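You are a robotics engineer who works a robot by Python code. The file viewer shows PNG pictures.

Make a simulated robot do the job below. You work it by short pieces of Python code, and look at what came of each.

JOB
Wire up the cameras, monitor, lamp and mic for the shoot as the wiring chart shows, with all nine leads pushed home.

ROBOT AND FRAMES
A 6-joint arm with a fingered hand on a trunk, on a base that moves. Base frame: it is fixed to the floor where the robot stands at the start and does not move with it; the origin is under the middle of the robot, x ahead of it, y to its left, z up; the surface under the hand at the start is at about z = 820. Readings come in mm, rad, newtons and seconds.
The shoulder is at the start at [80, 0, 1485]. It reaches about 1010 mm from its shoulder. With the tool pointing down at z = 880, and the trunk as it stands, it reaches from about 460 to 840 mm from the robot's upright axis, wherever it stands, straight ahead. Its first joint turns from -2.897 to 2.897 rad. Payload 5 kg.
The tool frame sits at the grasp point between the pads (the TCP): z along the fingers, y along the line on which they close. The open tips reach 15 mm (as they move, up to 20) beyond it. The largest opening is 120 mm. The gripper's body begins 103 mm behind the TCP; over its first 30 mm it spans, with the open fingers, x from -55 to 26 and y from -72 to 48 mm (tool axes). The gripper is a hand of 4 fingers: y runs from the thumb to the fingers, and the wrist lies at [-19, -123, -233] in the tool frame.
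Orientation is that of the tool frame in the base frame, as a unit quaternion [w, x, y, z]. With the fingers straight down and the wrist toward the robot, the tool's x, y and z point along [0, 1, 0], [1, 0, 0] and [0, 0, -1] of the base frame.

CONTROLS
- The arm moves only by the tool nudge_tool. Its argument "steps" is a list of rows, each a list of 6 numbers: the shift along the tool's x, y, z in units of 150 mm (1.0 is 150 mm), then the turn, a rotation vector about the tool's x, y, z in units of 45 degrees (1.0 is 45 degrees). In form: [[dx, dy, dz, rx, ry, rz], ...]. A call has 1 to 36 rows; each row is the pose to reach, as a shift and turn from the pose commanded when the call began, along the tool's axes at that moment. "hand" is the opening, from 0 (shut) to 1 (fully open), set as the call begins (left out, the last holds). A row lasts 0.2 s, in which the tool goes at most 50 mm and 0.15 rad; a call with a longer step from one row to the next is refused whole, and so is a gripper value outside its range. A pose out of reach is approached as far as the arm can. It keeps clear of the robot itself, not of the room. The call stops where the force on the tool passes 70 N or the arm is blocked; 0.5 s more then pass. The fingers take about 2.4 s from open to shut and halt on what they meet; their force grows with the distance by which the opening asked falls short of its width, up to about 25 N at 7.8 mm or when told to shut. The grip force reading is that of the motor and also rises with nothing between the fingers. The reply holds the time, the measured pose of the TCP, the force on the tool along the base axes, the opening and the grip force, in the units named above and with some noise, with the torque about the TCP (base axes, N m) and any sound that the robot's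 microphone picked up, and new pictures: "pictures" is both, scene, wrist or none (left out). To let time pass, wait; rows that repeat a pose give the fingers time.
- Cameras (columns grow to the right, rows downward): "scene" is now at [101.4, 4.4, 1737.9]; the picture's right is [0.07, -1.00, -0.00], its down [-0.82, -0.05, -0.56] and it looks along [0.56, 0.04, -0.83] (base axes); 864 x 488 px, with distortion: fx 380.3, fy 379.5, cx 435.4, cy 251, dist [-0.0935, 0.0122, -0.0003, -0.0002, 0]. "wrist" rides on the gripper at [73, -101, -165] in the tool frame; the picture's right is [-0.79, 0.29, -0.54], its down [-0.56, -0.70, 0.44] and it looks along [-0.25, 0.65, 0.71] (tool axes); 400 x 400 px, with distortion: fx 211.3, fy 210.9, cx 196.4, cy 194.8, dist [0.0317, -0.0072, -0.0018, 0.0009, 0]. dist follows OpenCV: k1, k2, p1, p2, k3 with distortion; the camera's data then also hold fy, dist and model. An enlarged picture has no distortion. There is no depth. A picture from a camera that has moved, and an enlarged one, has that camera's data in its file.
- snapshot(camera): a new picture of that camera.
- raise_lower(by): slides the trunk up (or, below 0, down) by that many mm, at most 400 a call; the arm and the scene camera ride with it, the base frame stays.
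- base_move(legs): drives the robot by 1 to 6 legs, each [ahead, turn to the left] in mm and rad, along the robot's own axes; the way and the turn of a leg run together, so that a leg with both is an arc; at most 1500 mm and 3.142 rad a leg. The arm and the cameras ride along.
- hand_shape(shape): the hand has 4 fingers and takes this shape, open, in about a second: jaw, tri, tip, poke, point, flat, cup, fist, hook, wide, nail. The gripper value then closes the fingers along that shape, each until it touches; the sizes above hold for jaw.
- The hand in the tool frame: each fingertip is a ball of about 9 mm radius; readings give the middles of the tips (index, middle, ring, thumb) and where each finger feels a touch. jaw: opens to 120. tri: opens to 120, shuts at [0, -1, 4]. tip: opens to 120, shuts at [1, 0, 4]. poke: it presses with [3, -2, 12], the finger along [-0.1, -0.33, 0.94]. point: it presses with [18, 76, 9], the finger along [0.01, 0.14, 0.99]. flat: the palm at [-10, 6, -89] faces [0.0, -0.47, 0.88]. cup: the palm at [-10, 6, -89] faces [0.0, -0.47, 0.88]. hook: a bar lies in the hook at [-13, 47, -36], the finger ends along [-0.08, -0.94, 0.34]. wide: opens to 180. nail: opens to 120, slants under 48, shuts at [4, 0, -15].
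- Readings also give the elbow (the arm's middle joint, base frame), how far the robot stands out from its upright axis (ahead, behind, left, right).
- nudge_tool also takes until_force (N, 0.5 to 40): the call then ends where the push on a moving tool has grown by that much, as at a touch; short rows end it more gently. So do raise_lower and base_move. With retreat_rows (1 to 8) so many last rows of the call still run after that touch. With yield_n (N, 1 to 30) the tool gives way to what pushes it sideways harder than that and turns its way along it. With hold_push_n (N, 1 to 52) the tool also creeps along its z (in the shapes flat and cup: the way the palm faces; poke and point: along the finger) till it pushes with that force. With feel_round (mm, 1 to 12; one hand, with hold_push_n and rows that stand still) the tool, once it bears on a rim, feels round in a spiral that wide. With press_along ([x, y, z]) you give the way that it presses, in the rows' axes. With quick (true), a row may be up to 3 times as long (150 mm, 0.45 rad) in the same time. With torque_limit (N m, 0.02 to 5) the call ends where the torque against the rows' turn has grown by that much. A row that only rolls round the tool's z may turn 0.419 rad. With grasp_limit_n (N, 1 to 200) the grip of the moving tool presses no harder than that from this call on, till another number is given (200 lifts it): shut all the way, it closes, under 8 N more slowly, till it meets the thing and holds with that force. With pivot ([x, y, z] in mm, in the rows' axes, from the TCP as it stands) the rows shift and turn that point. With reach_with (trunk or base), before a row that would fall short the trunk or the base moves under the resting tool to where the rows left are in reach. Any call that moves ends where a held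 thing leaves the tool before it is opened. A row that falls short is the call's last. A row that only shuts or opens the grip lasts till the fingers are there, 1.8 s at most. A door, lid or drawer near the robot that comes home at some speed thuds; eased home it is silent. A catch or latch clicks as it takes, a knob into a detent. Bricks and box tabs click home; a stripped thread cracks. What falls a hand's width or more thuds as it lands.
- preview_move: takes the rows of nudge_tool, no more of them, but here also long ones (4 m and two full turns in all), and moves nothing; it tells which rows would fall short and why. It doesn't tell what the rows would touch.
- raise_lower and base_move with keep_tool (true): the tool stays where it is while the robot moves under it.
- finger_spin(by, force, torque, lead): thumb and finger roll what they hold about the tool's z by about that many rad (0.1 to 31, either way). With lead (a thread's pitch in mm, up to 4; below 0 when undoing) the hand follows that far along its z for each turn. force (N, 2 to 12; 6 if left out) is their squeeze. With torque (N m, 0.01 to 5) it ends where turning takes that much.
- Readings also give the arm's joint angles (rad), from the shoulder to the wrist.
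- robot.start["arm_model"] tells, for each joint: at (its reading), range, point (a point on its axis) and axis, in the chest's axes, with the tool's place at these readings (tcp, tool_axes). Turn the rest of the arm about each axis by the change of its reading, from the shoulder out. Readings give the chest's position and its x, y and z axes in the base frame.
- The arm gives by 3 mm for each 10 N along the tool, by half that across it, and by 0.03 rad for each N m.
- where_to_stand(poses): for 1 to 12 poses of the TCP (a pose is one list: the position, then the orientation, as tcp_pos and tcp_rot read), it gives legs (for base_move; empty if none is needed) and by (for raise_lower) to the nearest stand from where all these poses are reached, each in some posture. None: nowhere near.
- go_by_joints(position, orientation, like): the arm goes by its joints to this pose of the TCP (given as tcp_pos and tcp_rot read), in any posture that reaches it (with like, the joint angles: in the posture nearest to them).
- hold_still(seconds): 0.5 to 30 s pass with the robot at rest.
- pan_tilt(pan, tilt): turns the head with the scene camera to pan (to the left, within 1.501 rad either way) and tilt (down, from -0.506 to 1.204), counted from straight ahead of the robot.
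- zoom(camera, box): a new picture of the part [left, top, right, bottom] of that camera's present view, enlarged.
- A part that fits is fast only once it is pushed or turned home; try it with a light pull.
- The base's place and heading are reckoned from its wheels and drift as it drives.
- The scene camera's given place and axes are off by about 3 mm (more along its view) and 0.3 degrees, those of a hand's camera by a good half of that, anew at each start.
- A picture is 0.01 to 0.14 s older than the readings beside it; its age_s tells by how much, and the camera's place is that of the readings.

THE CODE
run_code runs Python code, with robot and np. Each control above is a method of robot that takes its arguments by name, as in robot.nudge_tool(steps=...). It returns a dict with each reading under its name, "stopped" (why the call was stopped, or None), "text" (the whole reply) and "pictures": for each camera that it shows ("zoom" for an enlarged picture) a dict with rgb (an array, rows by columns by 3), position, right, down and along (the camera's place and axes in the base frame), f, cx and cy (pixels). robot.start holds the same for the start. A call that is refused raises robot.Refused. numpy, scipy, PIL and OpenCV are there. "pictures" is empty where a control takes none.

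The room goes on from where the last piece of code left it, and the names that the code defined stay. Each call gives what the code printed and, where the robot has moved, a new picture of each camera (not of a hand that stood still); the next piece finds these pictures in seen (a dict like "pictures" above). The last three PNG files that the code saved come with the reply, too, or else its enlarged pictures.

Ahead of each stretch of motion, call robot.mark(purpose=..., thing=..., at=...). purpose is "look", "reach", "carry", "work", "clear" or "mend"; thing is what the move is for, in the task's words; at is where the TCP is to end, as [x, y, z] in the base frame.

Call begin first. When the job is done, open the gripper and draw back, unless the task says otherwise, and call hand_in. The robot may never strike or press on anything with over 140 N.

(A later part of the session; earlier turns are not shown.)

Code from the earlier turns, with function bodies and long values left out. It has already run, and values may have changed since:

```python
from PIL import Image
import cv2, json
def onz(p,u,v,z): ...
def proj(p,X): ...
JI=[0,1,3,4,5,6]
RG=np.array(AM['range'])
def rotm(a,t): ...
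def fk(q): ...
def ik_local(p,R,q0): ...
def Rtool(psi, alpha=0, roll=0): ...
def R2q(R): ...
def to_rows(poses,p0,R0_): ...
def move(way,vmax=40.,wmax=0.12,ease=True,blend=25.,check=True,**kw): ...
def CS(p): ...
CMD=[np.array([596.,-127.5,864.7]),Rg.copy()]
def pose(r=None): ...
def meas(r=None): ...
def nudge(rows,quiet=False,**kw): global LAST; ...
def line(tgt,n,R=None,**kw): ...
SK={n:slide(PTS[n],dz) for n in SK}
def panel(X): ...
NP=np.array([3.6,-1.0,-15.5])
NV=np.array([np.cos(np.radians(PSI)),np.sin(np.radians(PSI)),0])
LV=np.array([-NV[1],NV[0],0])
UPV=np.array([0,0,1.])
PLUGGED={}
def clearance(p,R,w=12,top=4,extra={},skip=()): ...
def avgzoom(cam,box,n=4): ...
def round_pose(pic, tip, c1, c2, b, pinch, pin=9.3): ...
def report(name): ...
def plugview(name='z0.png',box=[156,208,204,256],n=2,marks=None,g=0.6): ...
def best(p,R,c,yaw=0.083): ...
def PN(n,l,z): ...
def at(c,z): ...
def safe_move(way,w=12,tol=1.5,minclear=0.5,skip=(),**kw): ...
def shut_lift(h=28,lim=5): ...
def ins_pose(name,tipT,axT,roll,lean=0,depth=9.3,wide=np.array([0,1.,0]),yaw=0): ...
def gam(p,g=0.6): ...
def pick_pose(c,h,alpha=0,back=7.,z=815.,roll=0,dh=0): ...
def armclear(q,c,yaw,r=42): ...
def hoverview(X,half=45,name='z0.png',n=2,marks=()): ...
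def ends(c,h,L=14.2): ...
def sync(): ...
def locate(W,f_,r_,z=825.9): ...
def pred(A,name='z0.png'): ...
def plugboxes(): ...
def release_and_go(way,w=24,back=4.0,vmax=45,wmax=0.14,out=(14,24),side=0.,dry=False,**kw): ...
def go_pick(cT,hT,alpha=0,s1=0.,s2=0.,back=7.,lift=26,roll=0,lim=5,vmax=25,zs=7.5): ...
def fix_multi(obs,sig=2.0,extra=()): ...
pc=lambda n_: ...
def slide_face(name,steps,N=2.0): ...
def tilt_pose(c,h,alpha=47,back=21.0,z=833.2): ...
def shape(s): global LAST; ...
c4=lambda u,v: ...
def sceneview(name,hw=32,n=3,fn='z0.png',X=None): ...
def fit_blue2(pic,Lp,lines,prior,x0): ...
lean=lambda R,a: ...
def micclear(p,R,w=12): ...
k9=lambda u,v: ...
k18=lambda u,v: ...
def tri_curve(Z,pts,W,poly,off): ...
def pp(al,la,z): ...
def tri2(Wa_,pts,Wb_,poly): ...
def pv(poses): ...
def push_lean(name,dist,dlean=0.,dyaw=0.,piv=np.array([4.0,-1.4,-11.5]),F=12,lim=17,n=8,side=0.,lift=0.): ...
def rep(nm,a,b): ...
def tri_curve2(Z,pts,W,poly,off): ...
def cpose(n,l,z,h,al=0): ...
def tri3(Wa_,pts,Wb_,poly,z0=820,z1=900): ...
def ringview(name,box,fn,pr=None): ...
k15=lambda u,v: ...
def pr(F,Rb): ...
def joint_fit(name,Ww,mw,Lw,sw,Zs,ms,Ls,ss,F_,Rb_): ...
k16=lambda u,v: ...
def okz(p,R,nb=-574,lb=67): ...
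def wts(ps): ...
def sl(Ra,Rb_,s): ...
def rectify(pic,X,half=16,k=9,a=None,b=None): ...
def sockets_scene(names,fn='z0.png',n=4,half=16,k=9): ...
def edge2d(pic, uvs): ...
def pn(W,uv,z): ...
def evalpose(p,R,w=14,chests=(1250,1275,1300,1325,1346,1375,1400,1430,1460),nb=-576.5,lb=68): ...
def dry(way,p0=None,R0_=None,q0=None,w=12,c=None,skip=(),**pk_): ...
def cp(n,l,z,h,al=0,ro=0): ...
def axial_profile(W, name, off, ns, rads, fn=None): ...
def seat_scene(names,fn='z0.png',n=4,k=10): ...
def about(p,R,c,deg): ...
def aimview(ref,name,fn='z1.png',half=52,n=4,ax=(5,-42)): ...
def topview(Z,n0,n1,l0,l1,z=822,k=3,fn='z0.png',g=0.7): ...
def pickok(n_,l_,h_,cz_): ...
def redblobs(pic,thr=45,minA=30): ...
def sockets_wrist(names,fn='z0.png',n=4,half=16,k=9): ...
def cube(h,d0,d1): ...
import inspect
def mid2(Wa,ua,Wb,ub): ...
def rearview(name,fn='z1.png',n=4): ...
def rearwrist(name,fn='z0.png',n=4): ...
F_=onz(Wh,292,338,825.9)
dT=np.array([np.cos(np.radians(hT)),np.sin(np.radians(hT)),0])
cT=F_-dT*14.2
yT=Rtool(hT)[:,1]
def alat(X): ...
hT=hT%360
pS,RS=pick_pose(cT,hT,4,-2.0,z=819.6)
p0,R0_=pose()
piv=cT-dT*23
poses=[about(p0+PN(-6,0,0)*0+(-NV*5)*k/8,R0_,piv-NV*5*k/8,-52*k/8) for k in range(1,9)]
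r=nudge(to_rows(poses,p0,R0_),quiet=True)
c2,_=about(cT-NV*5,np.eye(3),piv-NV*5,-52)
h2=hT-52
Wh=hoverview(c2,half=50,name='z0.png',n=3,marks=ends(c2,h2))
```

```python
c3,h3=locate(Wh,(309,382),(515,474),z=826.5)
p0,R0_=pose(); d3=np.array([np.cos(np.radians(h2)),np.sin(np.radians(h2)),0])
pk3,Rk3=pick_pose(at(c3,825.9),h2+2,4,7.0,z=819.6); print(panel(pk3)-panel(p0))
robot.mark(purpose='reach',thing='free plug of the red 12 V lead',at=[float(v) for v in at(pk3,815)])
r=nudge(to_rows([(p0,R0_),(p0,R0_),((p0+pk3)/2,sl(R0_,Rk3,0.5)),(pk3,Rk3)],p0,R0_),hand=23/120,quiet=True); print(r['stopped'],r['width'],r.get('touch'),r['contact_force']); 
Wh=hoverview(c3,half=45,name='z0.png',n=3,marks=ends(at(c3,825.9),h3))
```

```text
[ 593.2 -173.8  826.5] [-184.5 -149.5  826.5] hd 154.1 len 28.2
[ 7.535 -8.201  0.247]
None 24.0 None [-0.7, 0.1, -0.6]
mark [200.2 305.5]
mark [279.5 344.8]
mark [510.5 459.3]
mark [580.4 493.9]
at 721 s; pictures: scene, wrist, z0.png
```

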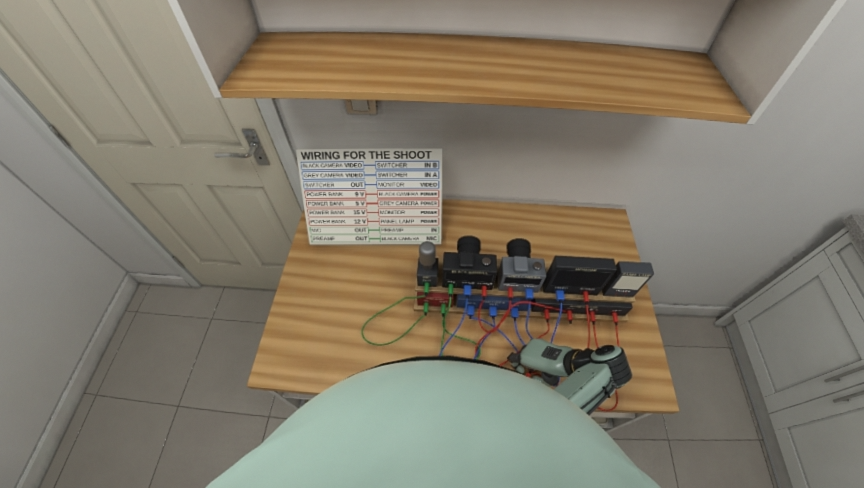

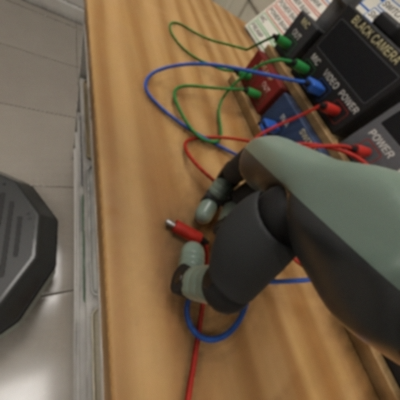

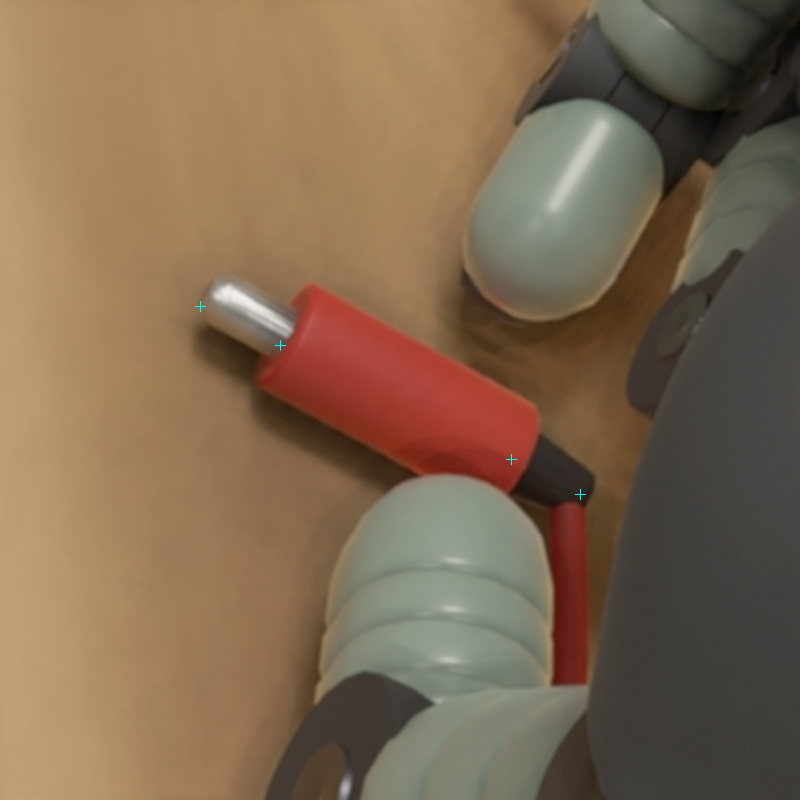

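```python
c4_,h4_=locate(Wh,(286,334),(517,450))
pk,Rk=pick_pose(c4_,h4_%360,4,7.0); p0,R0_=pose(); print(panel(pk)-panel(p0))
r=nudge(to_rows([(pk+UPV*(2.8-1.5*k),Rk) for k in range(5)],p0,R0_),until_force=3,quiet=True); CMD[1]=Rk; CMD[0][:2]=pk[:2]
print('down z',CMD[0][2].round(1),r['contact_force'],r.get('touch'),(r['stopped'] or '')[:20])
assert CMD[0][2]<816.2
robot.mark(purpose='carry',thing='free plug of the red 12 V lead, to the lamp',at=[float(v) for v in SK['LAMP']-NV*50])
r=shut_lift(16,5)
P=plugview()
```

```text
[ 594.1 -172.6  825.9] [-183.5 -148.4  825.9] hd 153.9 len 28.6
[ 1.377  1.664 -4.6  ]
down z 813.9 [0.3, 0.4, 2.0] [[9.8, 16.1, -5.8], None, None, None] stopped in row 5: th
shut: w 9.0 ff 4.2 touch [[4.9, 8.2, -8.6], None, None, [0.1, -6.9, -10.1]] z 813.6
lift: w 7.2 ff 5.0 touch [[5.3, 4.0, -13.0], None, None, [3.5, -7.1, -13.9]] tips [5.5, 11.5, -15.2] [2.8, -14.3, -17.4] stop None
at 725 s; pictures: scene, wrist, z0.png
```

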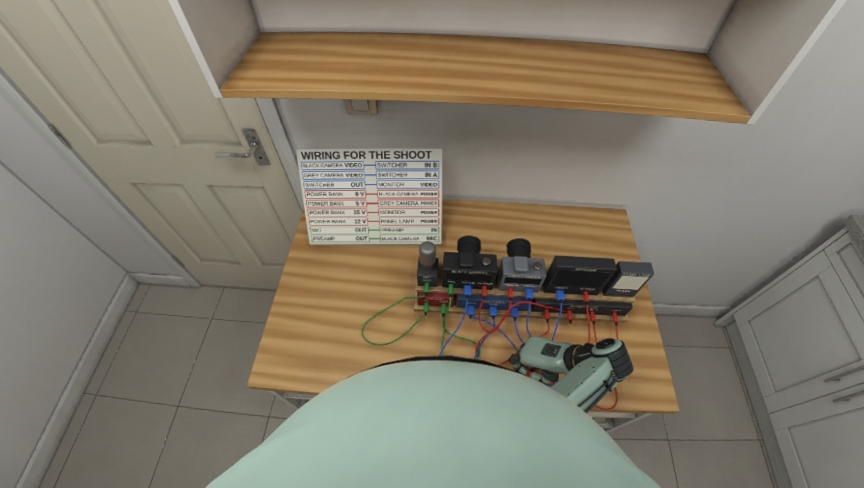

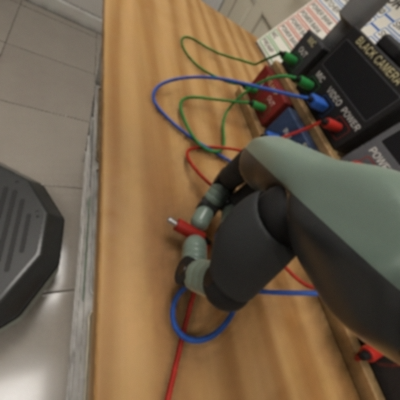

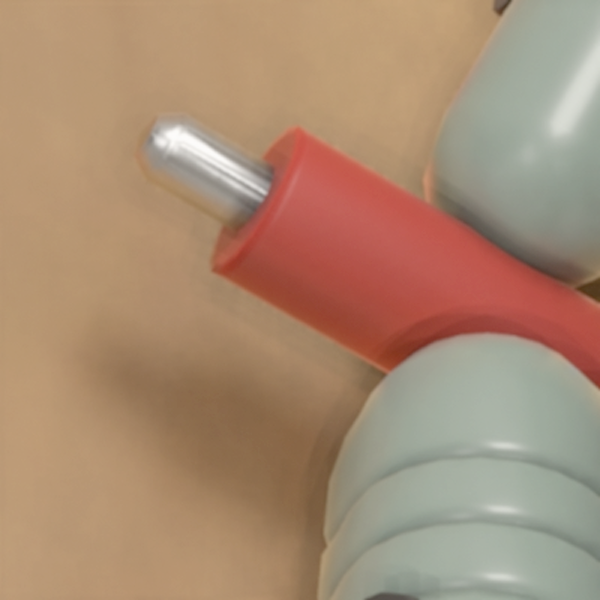

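```python
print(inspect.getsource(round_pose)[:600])
tipT,axT=round_pose(P,(148,136),(300,128),(214,270),17,(3.9,-2.3,-12.5),9.3)
OFF=LV*1.2+UPV*1.6-NV*0.5
pI,RI=ins_pose('LAMP',tipT,axT,5,3,depth=-24,yaw=3)
way=[(PN(-226,-172,848),Rtool(138,4)),(PN(-228,-265,910),Rtool(88,4)),(PN(-150,-378,955),Rtool(36,6,2)),(pI+OFF-NV*22+UPV*8,RI),(pI+OFF,RI)]
q=dry(way,vmax=32,wmax=0.11,blend=35.)
for le,dep,ya in [(3,-3,3),(3,2.5,3),(3,9.3,3),(5,9.3,3),(7,9.3,5)]:
    p_,R_=ins_pose('LAMP',tipT,axT,5,le,depth=dep,yaw=ya); print(le,dep,ya,clearance(p_+OFF,R_,12,3))
```

```text
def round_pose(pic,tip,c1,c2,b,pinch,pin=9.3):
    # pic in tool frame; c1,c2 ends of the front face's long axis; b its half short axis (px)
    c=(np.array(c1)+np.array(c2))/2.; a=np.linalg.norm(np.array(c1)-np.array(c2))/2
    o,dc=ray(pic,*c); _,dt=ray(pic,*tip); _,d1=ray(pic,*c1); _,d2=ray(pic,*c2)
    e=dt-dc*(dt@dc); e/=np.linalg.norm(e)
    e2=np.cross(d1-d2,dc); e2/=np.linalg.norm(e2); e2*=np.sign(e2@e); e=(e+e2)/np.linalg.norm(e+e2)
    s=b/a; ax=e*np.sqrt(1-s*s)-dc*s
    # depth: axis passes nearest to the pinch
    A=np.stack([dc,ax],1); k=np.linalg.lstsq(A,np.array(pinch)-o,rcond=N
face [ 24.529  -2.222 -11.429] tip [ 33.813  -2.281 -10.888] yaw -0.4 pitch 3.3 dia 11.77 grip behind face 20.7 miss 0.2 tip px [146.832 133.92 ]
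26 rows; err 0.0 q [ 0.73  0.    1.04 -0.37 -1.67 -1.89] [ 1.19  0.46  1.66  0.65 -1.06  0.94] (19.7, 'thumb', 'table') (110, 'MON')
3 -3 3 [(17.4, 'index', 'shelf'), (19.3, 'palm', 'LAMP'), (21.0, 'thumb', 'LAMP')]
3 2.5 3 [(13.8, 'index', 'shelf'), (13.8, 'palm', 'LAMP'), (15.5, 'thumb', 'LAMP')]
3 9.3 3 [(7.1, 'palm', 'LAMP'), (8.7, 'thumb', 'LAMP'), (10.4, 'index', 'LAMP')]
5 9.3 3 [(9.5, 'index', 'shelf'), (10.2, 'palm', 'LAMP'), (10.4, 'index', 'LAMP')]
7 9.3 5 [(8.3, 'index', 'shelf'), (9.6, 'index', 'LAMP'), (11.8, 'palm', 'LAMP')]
at 725 s; pictures: none, as the robot has not moved
```

```python
pI,RI=ins_pose('LAMP',tipT,axT,5,2.5,depth=-20,yaw=-2)
way=[(PN(-226,-172,848),Rtool(138,4)),(PN(-228,-265,910),Rtool(88,4)),(PN(-150,-378,955),Rtool(36,6,2)),(pI+OFF-NV*26+UPV*8,RI),(pI+OFF,RI)]
robot.mark(purpose='carry',thing='free plug of the red 12 V lead, to the lamp',at=[float(v) for v in pI+OFF])
r=safe_move(way,vmax=32,wmax=0.11,blend=35.,hand=0,grasp_limit_n=11); sync()
P=plugview(marks=[tipT])
```

```text
ik err 0.0 q end [ 0.7   0.49  1.   -0.43 -1.1   1.07] clear (19.7, 'thumb', 'table')
t 730.7 p [ 770.6 -408.1  910. ] F [0.5, 0.8, -1.1] T [-0.01, 0.0, 0.03] w 4.9 ff 11.0 stop None
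   tips [5.7, 10.0, -14.7] [2.1, -14.7, -17.0] q [0.7, 0.492, 0.0, 0.993, -0.431, -1.094, 1.068]
   > touch: [[4.4, 4.1, -12.4], -, -, [2.4, -7.0, -14.0]]
   > joints allow a turn about the tool's z of: [0.524, -1.745]
   cmd [ 770.912 -407.334  910.862] fk [ 772.031 -408.155  910.208] dR [-0.227  0.175  0.159]
sync preview [ 770.1 -407.5  909.4] meas [ 771.3 -408.1  910.1] dR [-0.14 -0.08  0.12]
at 731 s; pictures: scene, wrist, z0.png
```

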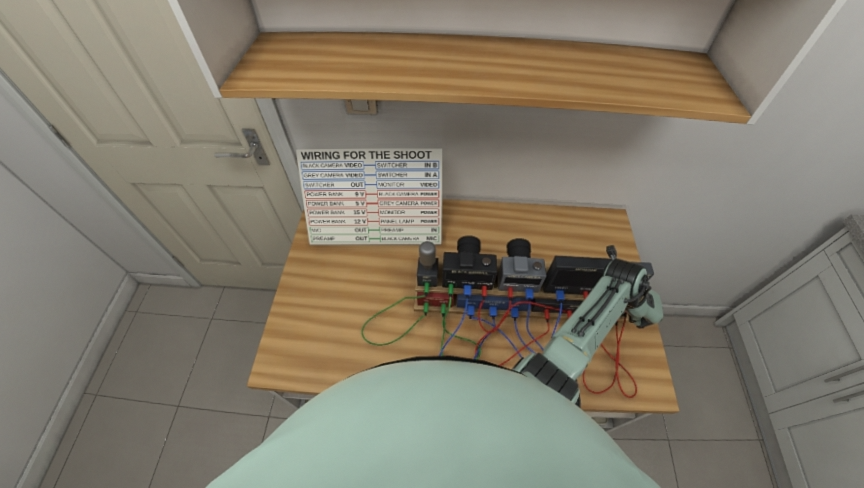

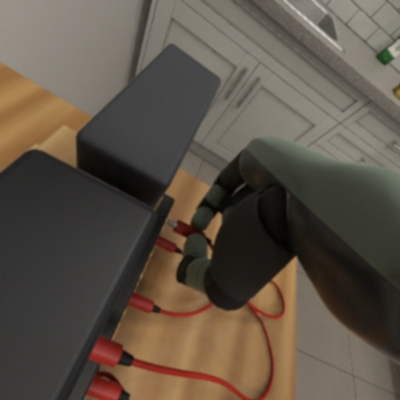

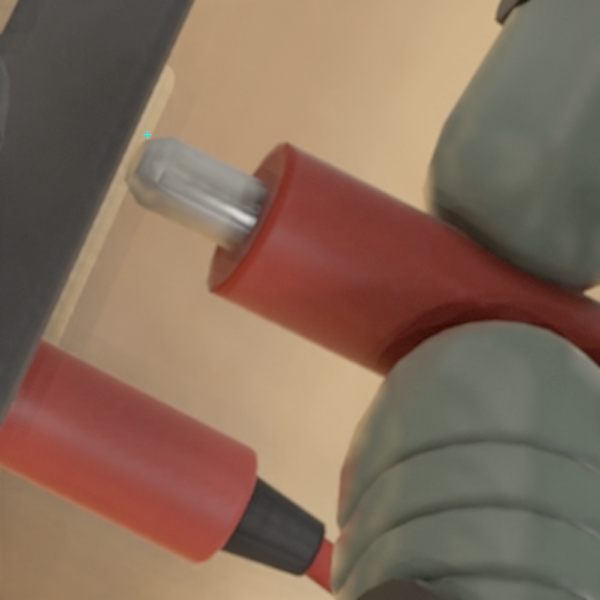

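```python
tipT,axT=round_pose(P,(135,163),(289,143),(209,289),18,(3.6,-1.8,-12.8),9.3); report('LAMP')
aimview(['V15','V12','MONPOW'],'LAMP',fn='z1.png',ax=(5,-45))
Zs=rearview('LAMP',fn='z2.png')
```

```text
face [ 24.408  -3.465 -10.926] tip [ 33.657  -4.075 -10.171] yaw -3.8 pitch 4.7 dia 11.76 grip behind face 21.0 miss 0.3 tip px [134.63  158.353]
   tip rel socket: meas [-20.1   2.4   0.2] cmd [-20.7   2.7  -0.2] F panel [ 0.6  0.8 -1.1]
V15 down in picture = (l,z) [ 0.93 -0.36]
V12 down in picture = (l,z) [ 0.99 -0.11]
MONPOW down in picture = (l,z) [1.   0.07]
LAMP down in picture = (l,z) [ 0.89 -0.46]
0 393 105; 10 404 149; 20 415 195; 28 424 231; 37 434 273; 47.3 446 321;
at 731 s; pictures: z1.png, z2.png
```

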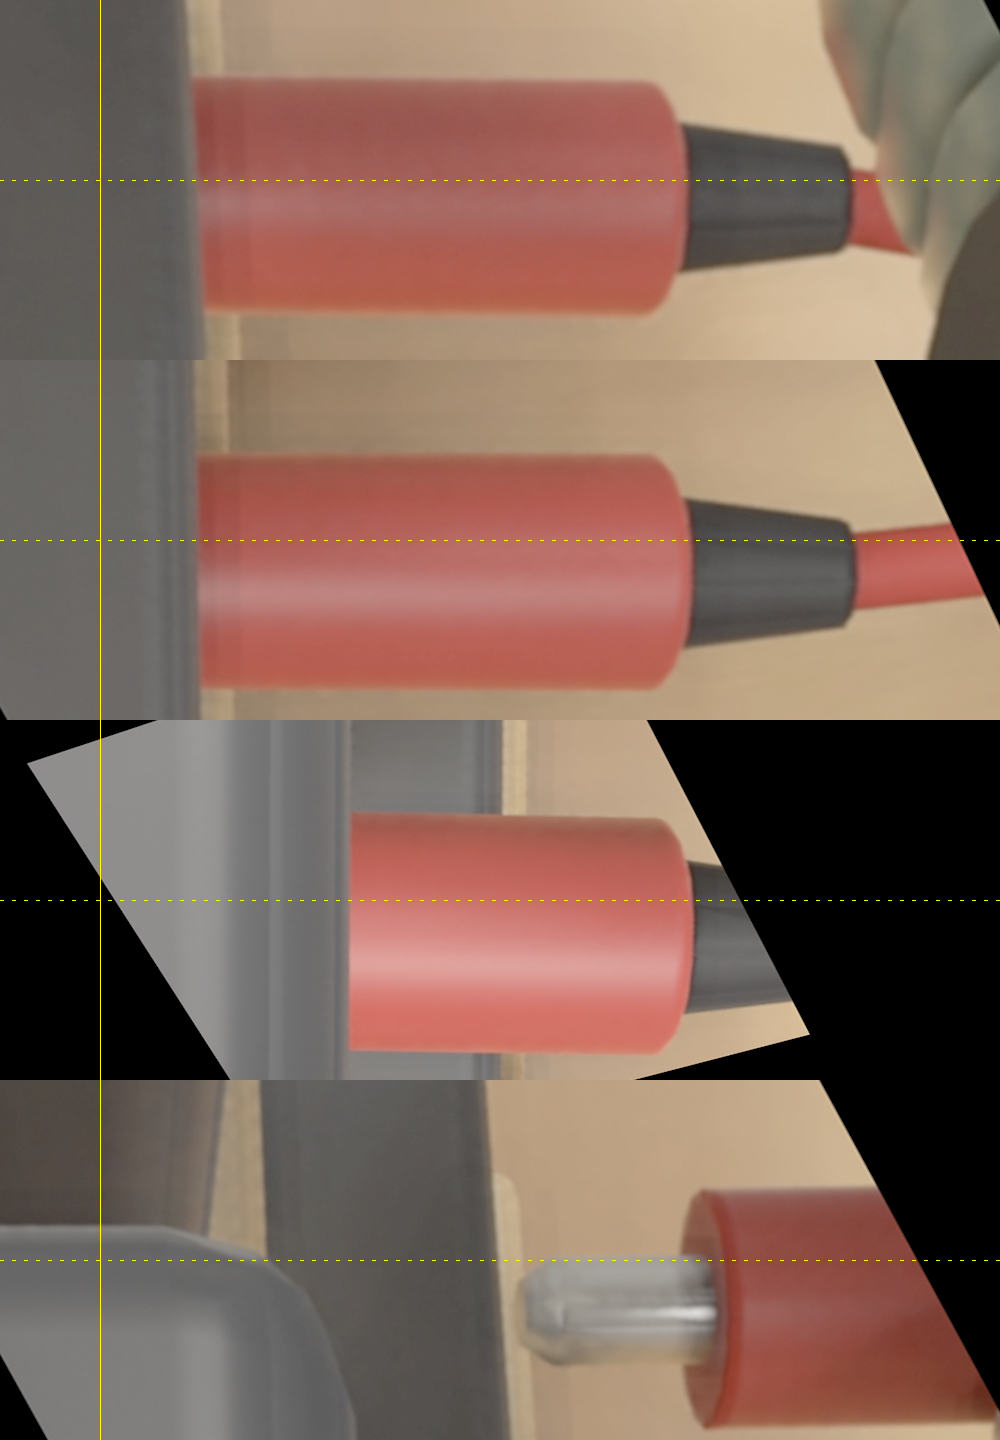

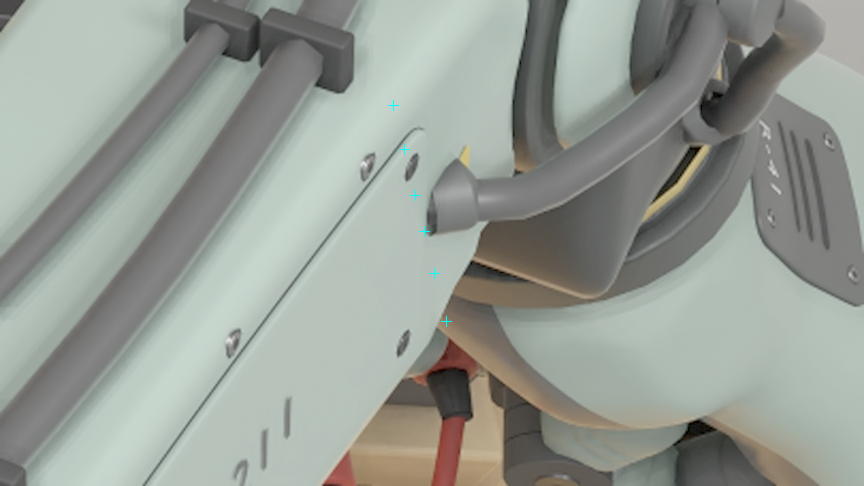

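```python
OFF=LV*1.45+UPV*1.6-NV*0.5
for le,dep,ya in [(2,2.5,0),(2,9.3,0),(4,9.3,0),(4,9.3,1)]:
    p_,R_=ins_pose('LAMP',tipT,axT,5,le,depth=dep,yaw=ya); print(le,dep,ya,clearance(p_+OFF,R_,12,3))
pI,RI=ins_pose('LAMP',tipT,axT,5,2,depth=-3,yaw=0)
robot.mark(purpose='work',thing='red 12 V lead plug into the lamp power socket',at=[float(v) for v in pI+OFF+NV*12.3])
r=line(pI+OFF,4,RI,quiet=True); report('LAMP')
r=line(pI+OFF+NV*8,6,until_force=2.3,quiet=True); CMD[1]=RI; print('enter:',(r['stopped'] or 'free')[:40],r['fingertips'][0],r['fingertips'][3]); report('LAMP')
Zs=rearview('LAMP',fn='z2.png')
```

```text
2 2.5 0 [(12.3, 'thumb', 'LAMP'), (15.0, 'index', 'shelf'), (17.4, 'thumb', 'shelf')]
2 9.3 0 [(5.5, 'thumb', 'LAMP'), (11.4, 'index', 'shelf'), (11.6, 'palm', 'LAMP')]
4 9.3 0 [(8.2, 'thumb', 'LAMP'), (10.5, 'index', 'shelf'), (11.8, 'index', 'LAMP')]
4 9.3 1 [(8.7, 'thumb', 'LAMP'), (10.4, 'index', 'shelf'), (11.6, 'index', 'LAMP')]
   tip rel socket: meas [-3.   1.3  2.2] cmd [-3.5  1.4  1.6] F panel [-0.1 -0.4 -0.3]
enter: stopped in row 6: the force on the tool  [5.7, 10.0, -14.7] [2.1, -14.7, -17.0]
   tip rel socket: meas [2.7 2.1 1. ] cmd [2.8 2.  0.8] F panel [-1.  -0.8 -0.1]
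0 392 105; 10 403 150; 20 414 195; 28 423 231; 37 434 273; 47.3 445 321;
at 734 s; pictures: scene, wrist, z2.png
```

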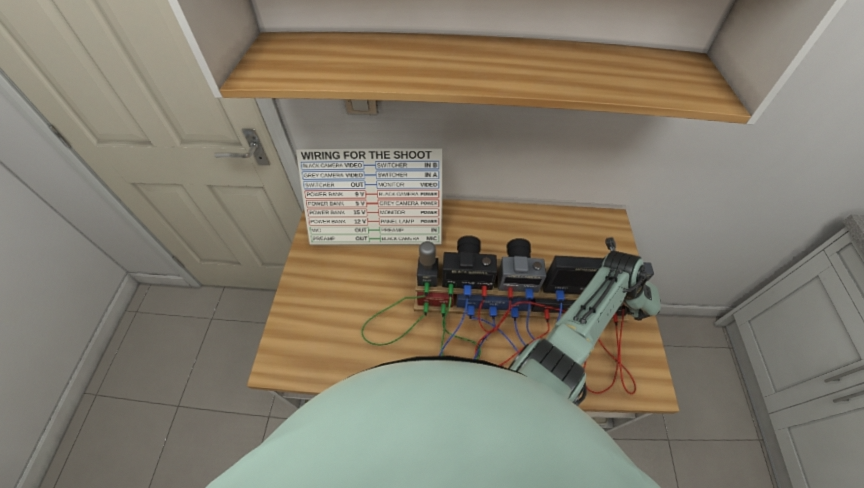

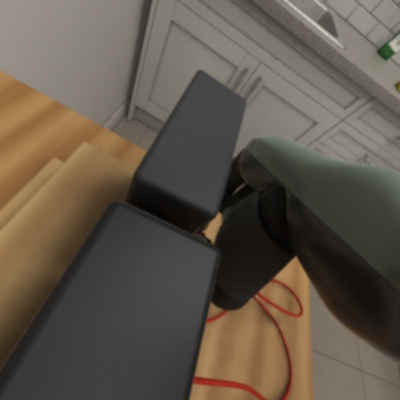

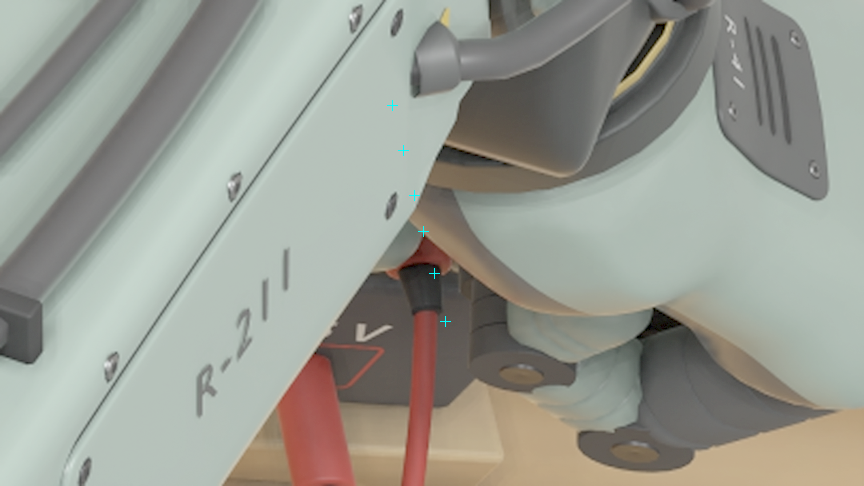

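```python
s=robot.snapshot(camera='scene')['pictures']['scene']; u,v=proj(CS(s),SK['LAMP']-NV*30)
Zs=CS(avgzoom('scene',[u-36,v-8,u+28,v+28],6)); img=gam(Zs,0.6).copy()
for nm in ('LAMP','V15'):
  for d in (0,10,20,28,37,44):
    u,v=proj(Zs,SK[nm]-NV*d); cv2.drawMarker(img,(int(round(u)),int(round(v))),(0,255,255),cv2.MARKER_CROSS,11,1); print(nm,d,round(u),round(v),end='; ')
Image.fromarray(img).save('z1.png'); print()
for nm,v_ in (('l',LV),('z',UPV),('n',NV)): print(nm,np.round(proj(Zs,SK['LAMP']-NV*40+v_)-proj(Zs,SK['LAMP']-NV*40),2))
```

```text
LAMP 0 445 -16; LAMP 10 456 27; LAMP 20 466 70; LAMP 28 475 104; LAMP 37 485 144; LAMP 44 492 175; V15 0 360 231; V15 10 370 273; V15 20 379 316; V15 28 387 350; V15 37 396 389; V15 44 403 420; 
l [-4.93 -0.29]
z [ 2.06 -2.14]
n [-1.08 -4.41]
at 734 s; pictures: z1.png
```

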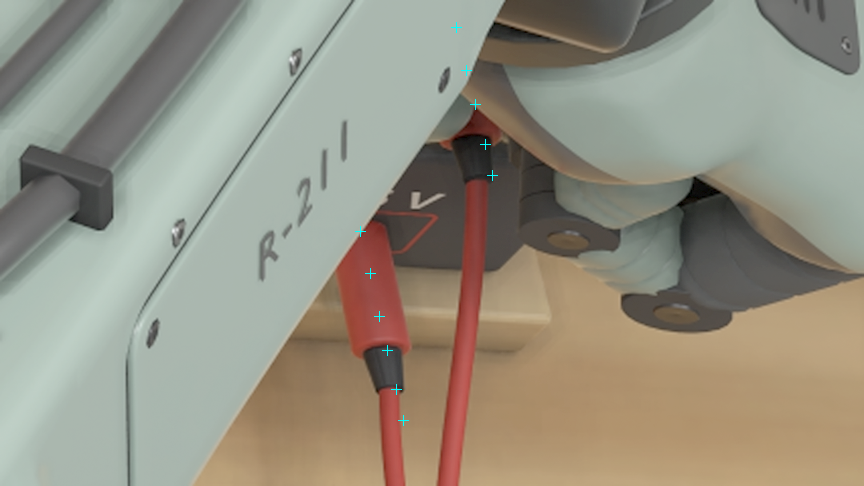

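```python
r=push_lean('LAMP',12.0,dlean=2.5,dyaw=0.5,side=-0.5,lift=1.3,lim=18,F=14)
```

```text
push: stop None | heard ['heard: snap'] w 4.1 ff 18.1 touch [[2.9, 3.9, -12.8], None, None, [2.3, -6.3, -13.7]] T [0.02, -0.12, -0.02] [5.7, 10.0, -14.7] [0.6, -11.8, -16.5]
   tip rel socket: meas [10.9  1.3  4. ] cmd [14.7  1.7  3.4] F panel [-8.  -1.4  0. ]
at 736 s; pictures: scene, wrist
```

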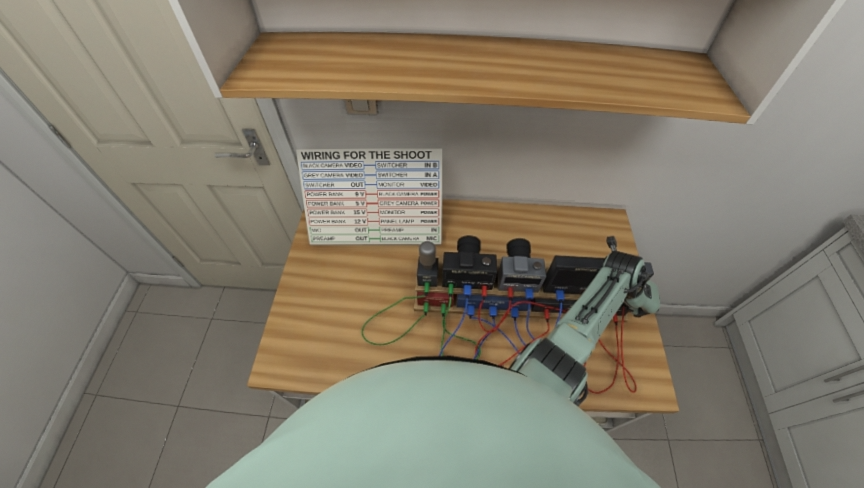

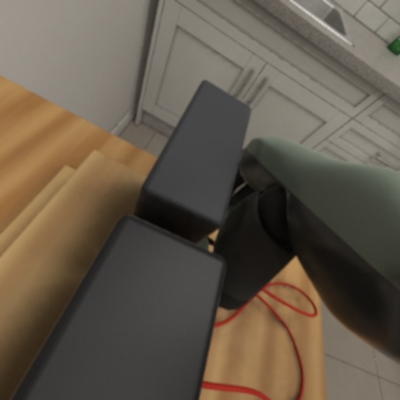

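```python
PLUGGED['LAMP']='red'
s=robot.snapshot(camera='scene')['pictures']['scene']; u,v=proj(CS(s),SK['LAMP']-NV*30)
Zs=CS(avgzoom('scene',[u-36,v-8,u+28,v+28],6)); img=gam(Zs,0.6).copy()
for nm in ('LAMP','V15'):
  for d in (0,10,20,28,37,44):
    u,v=proj(Zs,SK[nm]-NV*d); cv2.drawMarker(img,(int(round(u)),int(round(v))),(0,255,255),cv2.MARKER_CROSS,11,1); print(nm,d,round(u),round(v),end='; ')
Image.fromarray(img).save('z1.png'); print()
Zn=CS(avgzoom('scene',[350,250,590,385],4)); Image.fromarray(gam(Zn,0.8)).save('z2.png')
```

```text
LAMP 0 446 -16; LAMP 10 457 26; LAMP 20 467 69; LAMP 28 476 104; LAMP 37 485 143; LAMP 44 493 174; V15 0 361 231; V15 10 371 273; V15 20 380 315; V15 28 388 350; V15 37 397 389; V15 44 404 419;
at 736 s; pictures: z1.png, z2.png
```

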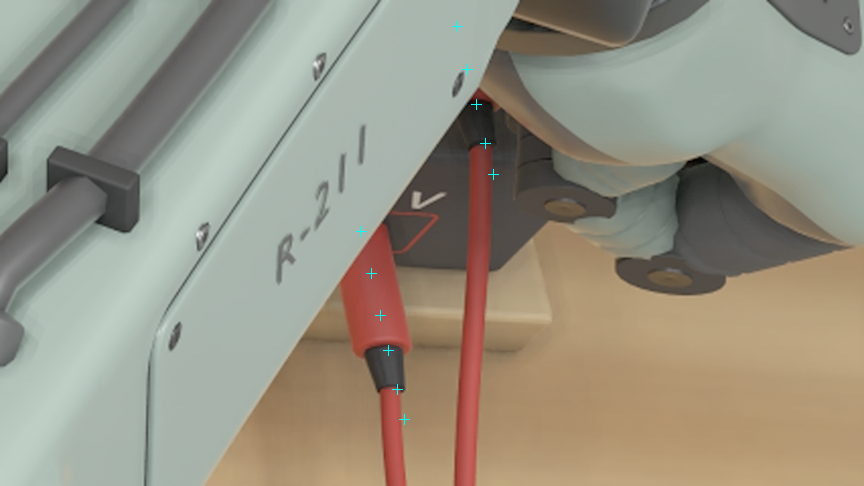

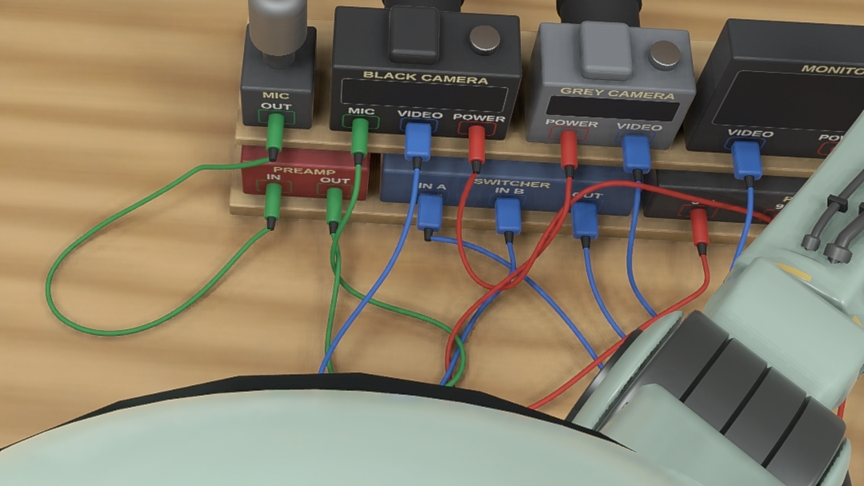

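```python
FP=np.array([18,76,9.]); FD=np.array([0.01,0.14,0.99]); FD/=np.linalg.norm(FD)
def point_R(tilt=18,roll=0,yaw=0):
    # finger along +n, tilted down; tool y down
    y=np.array([0,1.,0]); y=y-FD*(y@FD); y/=np.linalg.norm(y); Pf=np.stack([np.cross(y,FD),y,FD],1)
    Wf_=np.stack([-LV,-UPV,NV],1)
    return rotm(UPV,np.radians(yaw))@rotm(LV,np.radians(tilt))@rotm(NV,np.radians(roll))@Wf_@Pf.T
Rp_=point_R(); print((Rp_@FD).round(2),np.linalg.det(Rp_).round(3))
for nm in ('SWA','PREOUT'):
  for tl_ in (10,18):
    Rp_=point_R(tl_); p_=SK[nm]-NV*37-Rp_@FP
    for cz_ in (1301,1400,1480,1555):
        c_=PN(-576.5,68,cz_); Rz=rotm(UPV,0.083); res=[]
        for s5,s7 in ((0,2.0),(0.6,1.5),(-0.6,2.6)):
            q,e=ik_local(Rz.T@(p_-c_),Rz.T@Rp_,[0.1,0.0,0,1.8,s5,-1.0,s7]); res.append((e,q))
        e,q=min(res,key=lambda t:t[0]); print(nm,tl_,cz_,round(e,1),q[JI].round(2),'elbow',panel(Rz@fk(q)[2][3]+c_).round(),'wrist',panel(p_+Rp_@np.array([-19,-123,-233.])).round())
```

```text
[ 0.95  0.08 -0.31] 1.0
SWA 10 1301 0.8 [ 0.15 -0.27  2.46  0.13 -1.3   3.  ] elbow [-569.   79.  899.] wrist [-272.   35. 1064.]
SWA 10 1400 0.0 [ 0.14 -0.37  2.22  0.15 -0.97  2.96] elbow [-606.   84. 1006.] wrist [-272.   35. 1064.]
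SWA 10 1480 0.0 [ 0.14 -0.38  1.99  0.18 -0.74  2.91] elbow [-610.   85. 1088.] wrist [-272.   35. 1064.]
SWA 10 1555 0.0 [ 0.14 -0.35  1.75  0.24 -0.53  2.83] elbow [-598.   83. 1159.] wrist [-272.   35. 1064.]
SWA 18 1301 5.3 [ 0.15 -0.14  2.46  0.13 -1.57  3.  ] elbow [-516.   71.  893.] wrist [-241.   35. 1095.]
SWA 18 1400 0.5 [ 0.13 -0.27  2.24  0.11 -1.23  3.  ] elbow [-567.   77.  997.] wrist [-241.   35. 1095.]
SWA 18 1480 0.0 [ 0.13 -0.3   2.03  0.12 -0.98  2.98] elbow [-580.   79. 1080.] wrist [-241.   35. 1095.]
SWA 18 1555 0.0 [ 0.13 -0.29  1.8   0.14 -0.77  2.94] elbow [-575.   78. 1154.] wrist [-241.   35. 1095.]
PREOUT 10 1301 31.1 [ 0.   -0.3   2.46  0.12 -1.26  3.  ] elbow [-580.   68.  901.] wrist [-272.  111. 1064.]
PREOUT 10 1400 26.9 [-0.01 -0.38  2.22  0.13 -0.94  3.  ] elbow [-613.   67. 1008.] wrist [-272.  111. 1064.]
PREOUT 10 1480 24.0 [-0.03 -0.39  1.99  0.14 -0.7   3.  ] elbow [-615.   65. 1089.] wrist [-272.  111. 1064.]
PREOUT 10 1555 21.4 [-0.04 -0.35  1.74  0.15 -0.49  3.  ] elbow [-601.   64. 1160.] wrist [-272.  111. 1064.]
PREOUT 18 1301 34.8 [-0.   -0.17  2.46  0.1  -1.53  3.  ] elbow [-526.   68.  893.] wrist [-241.  111. 1095.]
PREOUT 18 1400 30.2 [-0.   -0.29  2.24  0.12 -1.19  3.  ] elbow [-574.   68.  999.] wrist [-241.  111. 1095.]
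PREOUT 18 1480 27.0 [-0.01 -0.32  2.03  0.13 -0.95  3.  ] elbow [-586.   67. 1081.] wrist [-241.  111. 1095.]
PREOUT 18 1555 24.2 [-0.03 -0.3   1.8   0.14 -0.74  3.  ] elbow [-580.   66. 1155.] wrist [-241.  111. 1095.]
at 736 s; pictures: none, as the robot has not moved
```

```python
def ppose(nm,d,tilt=12,roll=-30,yaw=0,off=np.zeros(3),dz=0.):
    R=point_R(tilt,roll,yaw); return SK[nm]+off-NV*d+UPV*dz-R@FP,R
for ro in (-30,30):
    p_,R_=ppose('PREOUT',37,roll=ro); print(ro,'y axis in panel',np.round([R_[:,1]@NV,R_[:,1]@LV,R_[2,1]],2))
def P7(p,R): return [float(v) for v in p]+[float(v) for v in R2q(R)]
ro=-30
ps=[P7(*ppose(nm,d,roll=ro,dz=dz)) for nm in ('SWA','PREOUT') for d,dz in ((30,0),(150,20))]
w=robot.where_to_stand(poses=ps); print(w['text'])
for nb_ in (-576.5,-700,-800,-850):
  for cz_ in (1400,1555):
    for nm,d,dz in (('SWA',150,20),('PREOUT',150,20),('PREOUT',30,0)):
        p_,R_=ppose(nm,d,roll=ro,dz=dz); c_=PN(nb_,68,cz_); Rz=rotm(UPV,0.083); res=[]
        for s5,s7 in ((0,2.0),(0.6,1.5),(-0.6,2.6)):
            q,e=ik_local(Rz.T@(p_-c_),Rz.T@R_,[0.1,0.0,0,1.8,s5,-1.0,s7]); res.append((e,q))
        e,q=min(res,key=lambda t:t[0]); print(nb_,cz_,nm,d,round(e,1),q[JI].round(2),'elbow rel axis',(panel(Rz@fk(q)[2][3]+c_)-np.array([nb_,68,0])).round())
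```

```text
-30 y axis in panel [-0.04 -0.5  -0.87]
30 y axis in panel [-0.04  0.5  -0.87]
legs: [[0.0, -1.571], [150.0, 0.0], [0.0, 1.571]]
by: -100.0
-576.5 1400 SWA 150 17.5 [-0.15 -0.69  2.37 -0.38 -0.85  3.  ] elbow rel axis [-147.  -34. 1061.]
-576.5 1400 PREOUT 150 52.3 [-0.34 -0.63  2.4  -0.35 -0.99  3.  ] elbow rel axis [-118.  -69. 1049.]
-576.5 1400 PREOUT 30 33.8 [-0.31 -0.31  2.15 -0.4  -1.06  3.  ] elbow rel axis [  -5.  -27. 1001.]
-576.5 1555 SWA 150 26.1 [-0.02 -0.62  1.89 -0.37 -0.41  3.  ] elbow rel axis [-123.   -5. 1200.]
-576.5 1555 PREOUT 150 60.6 [-0.21 -0.6   1.92 -0.3  -0.5   3.  ] elbow rel axis [-112.  -41. 1196.]
-576.5 1555 PREOUT 30 49.3 [-0.2  -0.3   1.7  -0.33 -0.59  3.  ] elbow rel axis [  -3.  -17. 1155.]
-700 1400 SWA 150 3.9 [-0.17 -0.34  2.18 -0.42 -1.    3.  ] elbow rel axis [ -20.  -16. 1004.]
-700 1400 PREOUT 150 30.7 [-0.32 -0.29  2.19 -0.42 -1.13  3.  ] elbow rel axis [  3. -26. 999.]
-700 1400 PREOUT 30 21.3 [-0.26 -0.02  1.86 -0.42 -1.05  3.  ] elbow rel axis [109.   8. 992.]
-700 1555 SWA 150 20.3 [-0.06 -0.33  1.74 -0.38 -0.56  3.  ] elbow rel axis [ -14.   -6. 1157.]
-700 1555 PREOUT 150 47.2 [-0.21 -0.31  1.76 -0.34 -0.65  3.  ] elbow rel axis [  -4.  -18. 1155.]
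-700 1555 PREOUT 30 41.2 [-0.17 -0.01  1.43 -0.35 -0.62  3.  ] elbow rel axis [ 114.    6. 1148.]
-800 1400 SWA 150 0.0 [-0.13 -0.09  1.96 -0.4  -1.02  2.97] elbow rel axis [ 80.   0. 991.]
-800 1400 PREOUT 150 19.8 [-0.28 -0.06  1.96 -0.43 -1.11  3.  ] elbow rel axis [ 95.   4. 991.]
-800 1400 PREOUT 30 17.9 [-0.21  0.21  1.57 -0.41 -0.97  3.  ] elbow rel axis [ 201.   26. 1011.]
-800 1555 SWA 150 17.1 [-0.06 -0.09  1.53 -0.38 -0.6   3.  ] elbow rel axis [  83.    0. 1146.]
-800 1555 PREOUT 150 39.8 [-0.19 -0.07  1.55 -0.35 -0.68  3.  ] elbow rel axis [  90.    2. 1146.]
-800 1555 PREOUT 30 39.9 [-0.14  0.25  1.1  -0.35 -0.55  3.  ] elbow rel axis [ 216.   19. 1170.]
-850 1400 SWA 150 0.0 [-0.12  0.03  1.83 -0.39 -1.    2.96] elbow rel axis [129.   6. 994.]
-850 1400 PREOUT 150 16.7 [-0.26  0.06  1.82 -0.43 -1.08  3.  ] elbow rel axis [140.  16. 996.]
-850 1400 PREOUT 30 18.3 [-0.19  0.34  1.39 -0.4  -0.92  3.  ] elbow rel axis [ 248.   32. 1029.]
-850 1555 SWA 150 16.8 [-0.06  0.04  1.39 -0.39 -0.59  3.  ] elbow rel axis [ 133.    3. 1150.]
-850 1555 PREOUT 150 37.7 [-0.18  0.05  1.41 -0.36 -0.66  3.  ] elbow rel axis [ 139.   10. 1151.]
-850 1555 PREOUT 30 41.9 [-0.13  0.4   0.88 -0.35 -0.47  3.  ] elbow rel axis [ 273.   24. 1195.]
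at 736 s; pictures: scene, wrist
```

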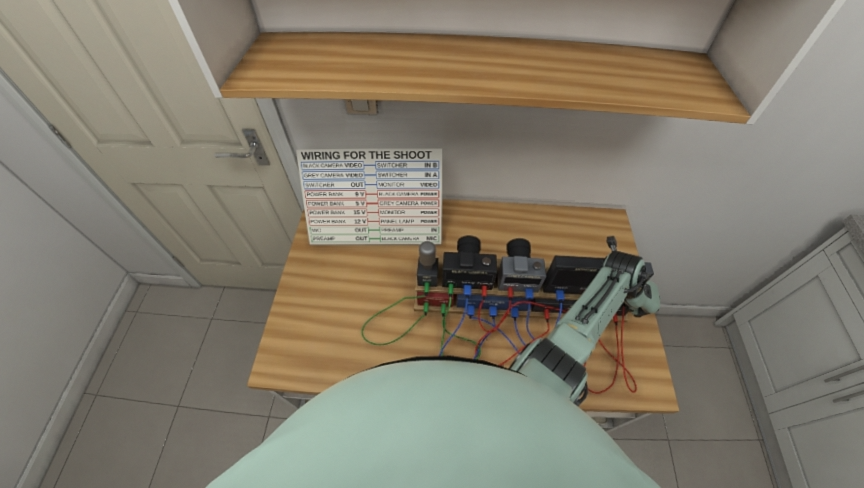

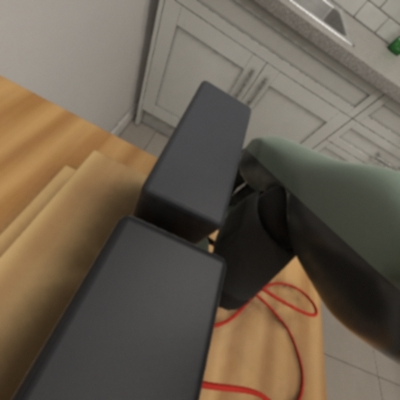

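```python
print(np.round(RG,2).tolist())
def pik(p_,R_,c_,seeds=((0,-1,2.0),(0.6,-1,1.5),(-0.9,-1,2.2),(-1.4,-1,2.4),(0,-1,-2.5),(0.8,-1,-2.5),(-0.8,-1,-2.5))):
    Rz=rotm(UPV,0.083); res=[]
    for s5,s6,s7 in seeds:
        q,e=ik_local(Rz.T@(p_-c_),Rz.T@R_,[0.0,0.0,0,1.6,s5,s6,s7]); res.append((e,q))
        if e<0.3: break
    e,q=min(res,key=lambda t:t[0]); return q,e,panel(Rz@fk(q)[2][3]+c_)
for cz_ in (1301,1430,1555):
  for ro in (-75,-60,-45,-30,-15,0,15,30,45):
    out=[]
    for nm in ('SWA','PREOUT'):
        p_,R_=ppose(nm,35,tilt=18,roll=ro); q,e,E=pik(p_,R_,PN(-800,68,cz_)); out.append('%s e%.0f J5 %.2f J6 %.2f J7 %.2f el %d'%(nm,e,q[4],q[5],q[6],E[0]+800))
    print(cz_,ro,' | '.join(out))
```

```text
[[-2.86, 2.86], [-1.15, 2.16], [0.0, 0.0], [0.03, 2.57], [-2.86, 2.86], [-2.01, 2.01], [-3.0, 3.0]]
1301 -75 SWA e0 J5 -0.86 J6 -0.98 J7 2.57 el 181 | PREOUT e0 J5 -0.96 J6 -1.09 J7 2.70 el 197
1301 -60 SWA e0 J5 -0.67 J6 -1.10 J7 2.63 el 199 | PREOUT e0 J5 -0.78 J6 -1.19 J7 2.77 el 212
1301 -45 SWA e0 J5 -0.49 J6 -1.22 J7 2.71 el 217 | PREOUT e0 J5 -0.60 J6 -1.28 J7 2.85 el 227
1301 -30 SWA e0 J5 -0.31 J6 -1.31 J7 2.82 el 235 | PREOUT e0 J5 -0.42 J6 -1.35 J7 2.96 el 241
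1301 -15 SWA e0 J5 -0.13 J6 -1.38 J7 2.94 el 249 | PREOUT e11 J5 -0.19 J6 -1.40 J7 3.00 el 252
1301 0 SWA e12 J5 0.10 J6 -1.42 J7 3.00 el 257 | PREOUT e11 J5 -0.10 J6 -1.42 J7 -3.00 el 259
1301 15 SWA e10 J5 0.21 J6 -1.44 J7 -3.00 el 265 | PREOUT e0 J5 0.14 J6 -1.42 J7 -2.94 el 261
1301 30 SWA e0 J5 0.43 J6 -1.41 J7 -2.94 el 262 | PREOUT e0 J5 0.32 J6 -1.38 J7 -2.81 el 256
1301 45 SWA e0 J5 0.61 J6 -1.36 J7 -2.82 el 255 | PREOUT e0 J5 0.50 J6 -1.31 J7 -2.69 el 247
1430 -75 SWA e0 J5 -1.14 J6 -0.77 J7 2.99 el 191 | PREOUT e9 J5 -1.11 J6 -0.90 J7 3.00 el 204
1430 -60 SWA e0 J5 -0.85 J6 -0.83 J7 2.94 el 194 | PREOUT e9 J5 -0.88 J6 -0.94 J7 3.00 el 207
1430 -45 SWA e0 J5 -0.60 J6 -0.90 J7 2.93 el 200 | PREOUT e10 J5 -0.64 J6 -0.99 J7 3.00 el 211
1430 -30 SWA e0 J5 -0.37 J6 -0.97 J7 2.95 el 208 | PREOUT e14 J5 -0.40 J6 -1.03 J7 3.00 el 215
1430 -15 SWA e0 J5 -0.15 J6 -1.03 J7 3.00 el 216 | PREOUT e13 J5 -0.35 J6 -1.04 J7 -3.00 el 221
1430 0 SWA e7 J5 0.10 J6 -1.07 J7 3.00 el 222 | PREOUT e6 J5 -0.10 J6 -1.07 J7 -3.00 el 223
1430 15 SWA e15 J5 0.36 J6 -1.08 J7 3.00 el 225 | PREOUT e0 J5 0.15 J6 -1.07 J7 -2.99 el 223
1430 30 SWA e11 J5 0.41 J6 -1.10 J7 -3.00 el 230 | PREOUT e0 J5 0.37 J6 -1.05 J7 -2.93 el 221
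1430 45 SWA e5 J5 0.66 J6 -1.08 J7 -3.00 el 229 | PREOUT e0 J5 0.59 J6 -1.01 J7 -2.89 el 217
1555 -75 SWA e1 J5 -1.91 J6 -0.73 J7 -2.28 el 315 | PREOUT e11 J5 -1.73 J6 -0.79 J7 -2.37 el 313
1555 -60 SWA e0 J5 -1.35 J6 -0.61 J7 -2.70 el 252 | PREOUT e0 J5 -1.39 J6 -0.73 J7 -2.54 el 278
1555 -45 SWA e0 J5 -0.92 J6 -0.59 J7 -2.93 el 235 | PREOUT e0 J5 -1.01 J6 -0.70 J7 -2.74 el 251
1555 -30 SWA e6 J5 -0.62 J6 -0.61 J7 -3.00 el 230 | PREOUT e0 J5 -0.68 J6 -0.69 J7 -2.86 el 239
1555 -15 SWA e7 J5 -0.14 J6 -0.66 J7 3.00 el 225 | PREOUT e0 J5 -0.38 J6 -0.69 J7 -2.95 el 232
1555 0 SWA e2 J5 0.10 J6 -0.70 J7 3.00 el 228 | PREOUT e1 J5 -0.10 J6 -0.70 J7 -3.00 el 229
1555 15 SWA e0 J5 0.36 J6 -0.74 J7 2.98 el 232 | PREOUT e6 J5 0.15 J6 -0.70 J7 -3.00 el 228
1555 30 SWA e0 J5 0.63 J6 -0.77 J7 2.94 el 239 | PREOUT e11 J5 0.62 J6 -0.69 J7 3.00 el 230
1555 45 SWA e0 J5 0.90 J6 -0.80 J7 2.89 el 247 | PREOUT e5 J5 0.86 J6 -0.70 J7 3.00 el 233
at 736 s; pictures: none, as the robot has not moved
```

```python
pR=PN(-75,-375,985); way=[(pR,Rtool(15,8,2))]
release_and_go(way,w=23,back=7,side=-0.3,dry=True)
q,e=best(pR,way[0][1],PN(-576.5,68,1301)); print(e,q[JI].round(2),armclear(q,PN(-576.5,68,1301),0.083))
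assert e<0.5 and q[5]>-1.97
robot.mark(purpose='clear',thing='red 12 V lead plug in the lamp',at=[float(v) for v in pR])
r=release_and_go(way,w=23,back=7,side=-0.3); print(r['stopped'],r['contact_force'],r['width'])
SE5=seat_scene(['PREIN','PREOUT','SWA','SWB','SWOUT','BCMIC','BCVID','BCPOW'],'z0.png')
```

```text
rows 9 ik err 0.0 qmin [ 0.68  0.28  0.9  -0.42 -1.23  0.69] qmax [ 0.77  0.55  1.52 -0.26 -1.03  1.14] clear [(23.0, 'index', 'relief LAMP'), (47.2, 'index', 'relief LAMP')]
2.474892811699359e-13 [ 0.77  0.55  1.92 -0.26 -1.88  0.52] (126, 'table')
rows 9 ik err 0.0 qmin [ 0.68  0.28  0.9  -0.42 -1.23  0.69] qmax [ 0.77  0.55  1.52 -0.26 -1.03  1.14] clear [(23.0, 'index', 'relief LAMP'), (47.2, 'index', 'relief LAMP')]
t 738.1 p [ 721.6 -387.4  986. ] F [0.8, 0.0, 0.2] T [-0.05, 0.0, -0.02] w 24.0 ff 0.0 stop None
   tips [4.1, 20.7, -14.8] [2.3, -20.9, -17.3] q [0.77, 0.271, 0.0, 1.536, -0.265, -1.236, 0.689]
   > joints allow a turn about the tool's z of: [1.745, -2.269]
   cmd [ 721.507 -389.169  985.   ] fk [ 720.95  -388.367  986.176] dR [-0.123 -0.142 -0.238]
sync preview [ 720.4 -389.5  986. ] meas [ 721.3 -387.9  986.1] dR [ 0.05 -0.06 -0.12]
None [0.8, 0.0, 0.2] 24.0
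at 738 s; pictures: scene, wrist, z0.png
```

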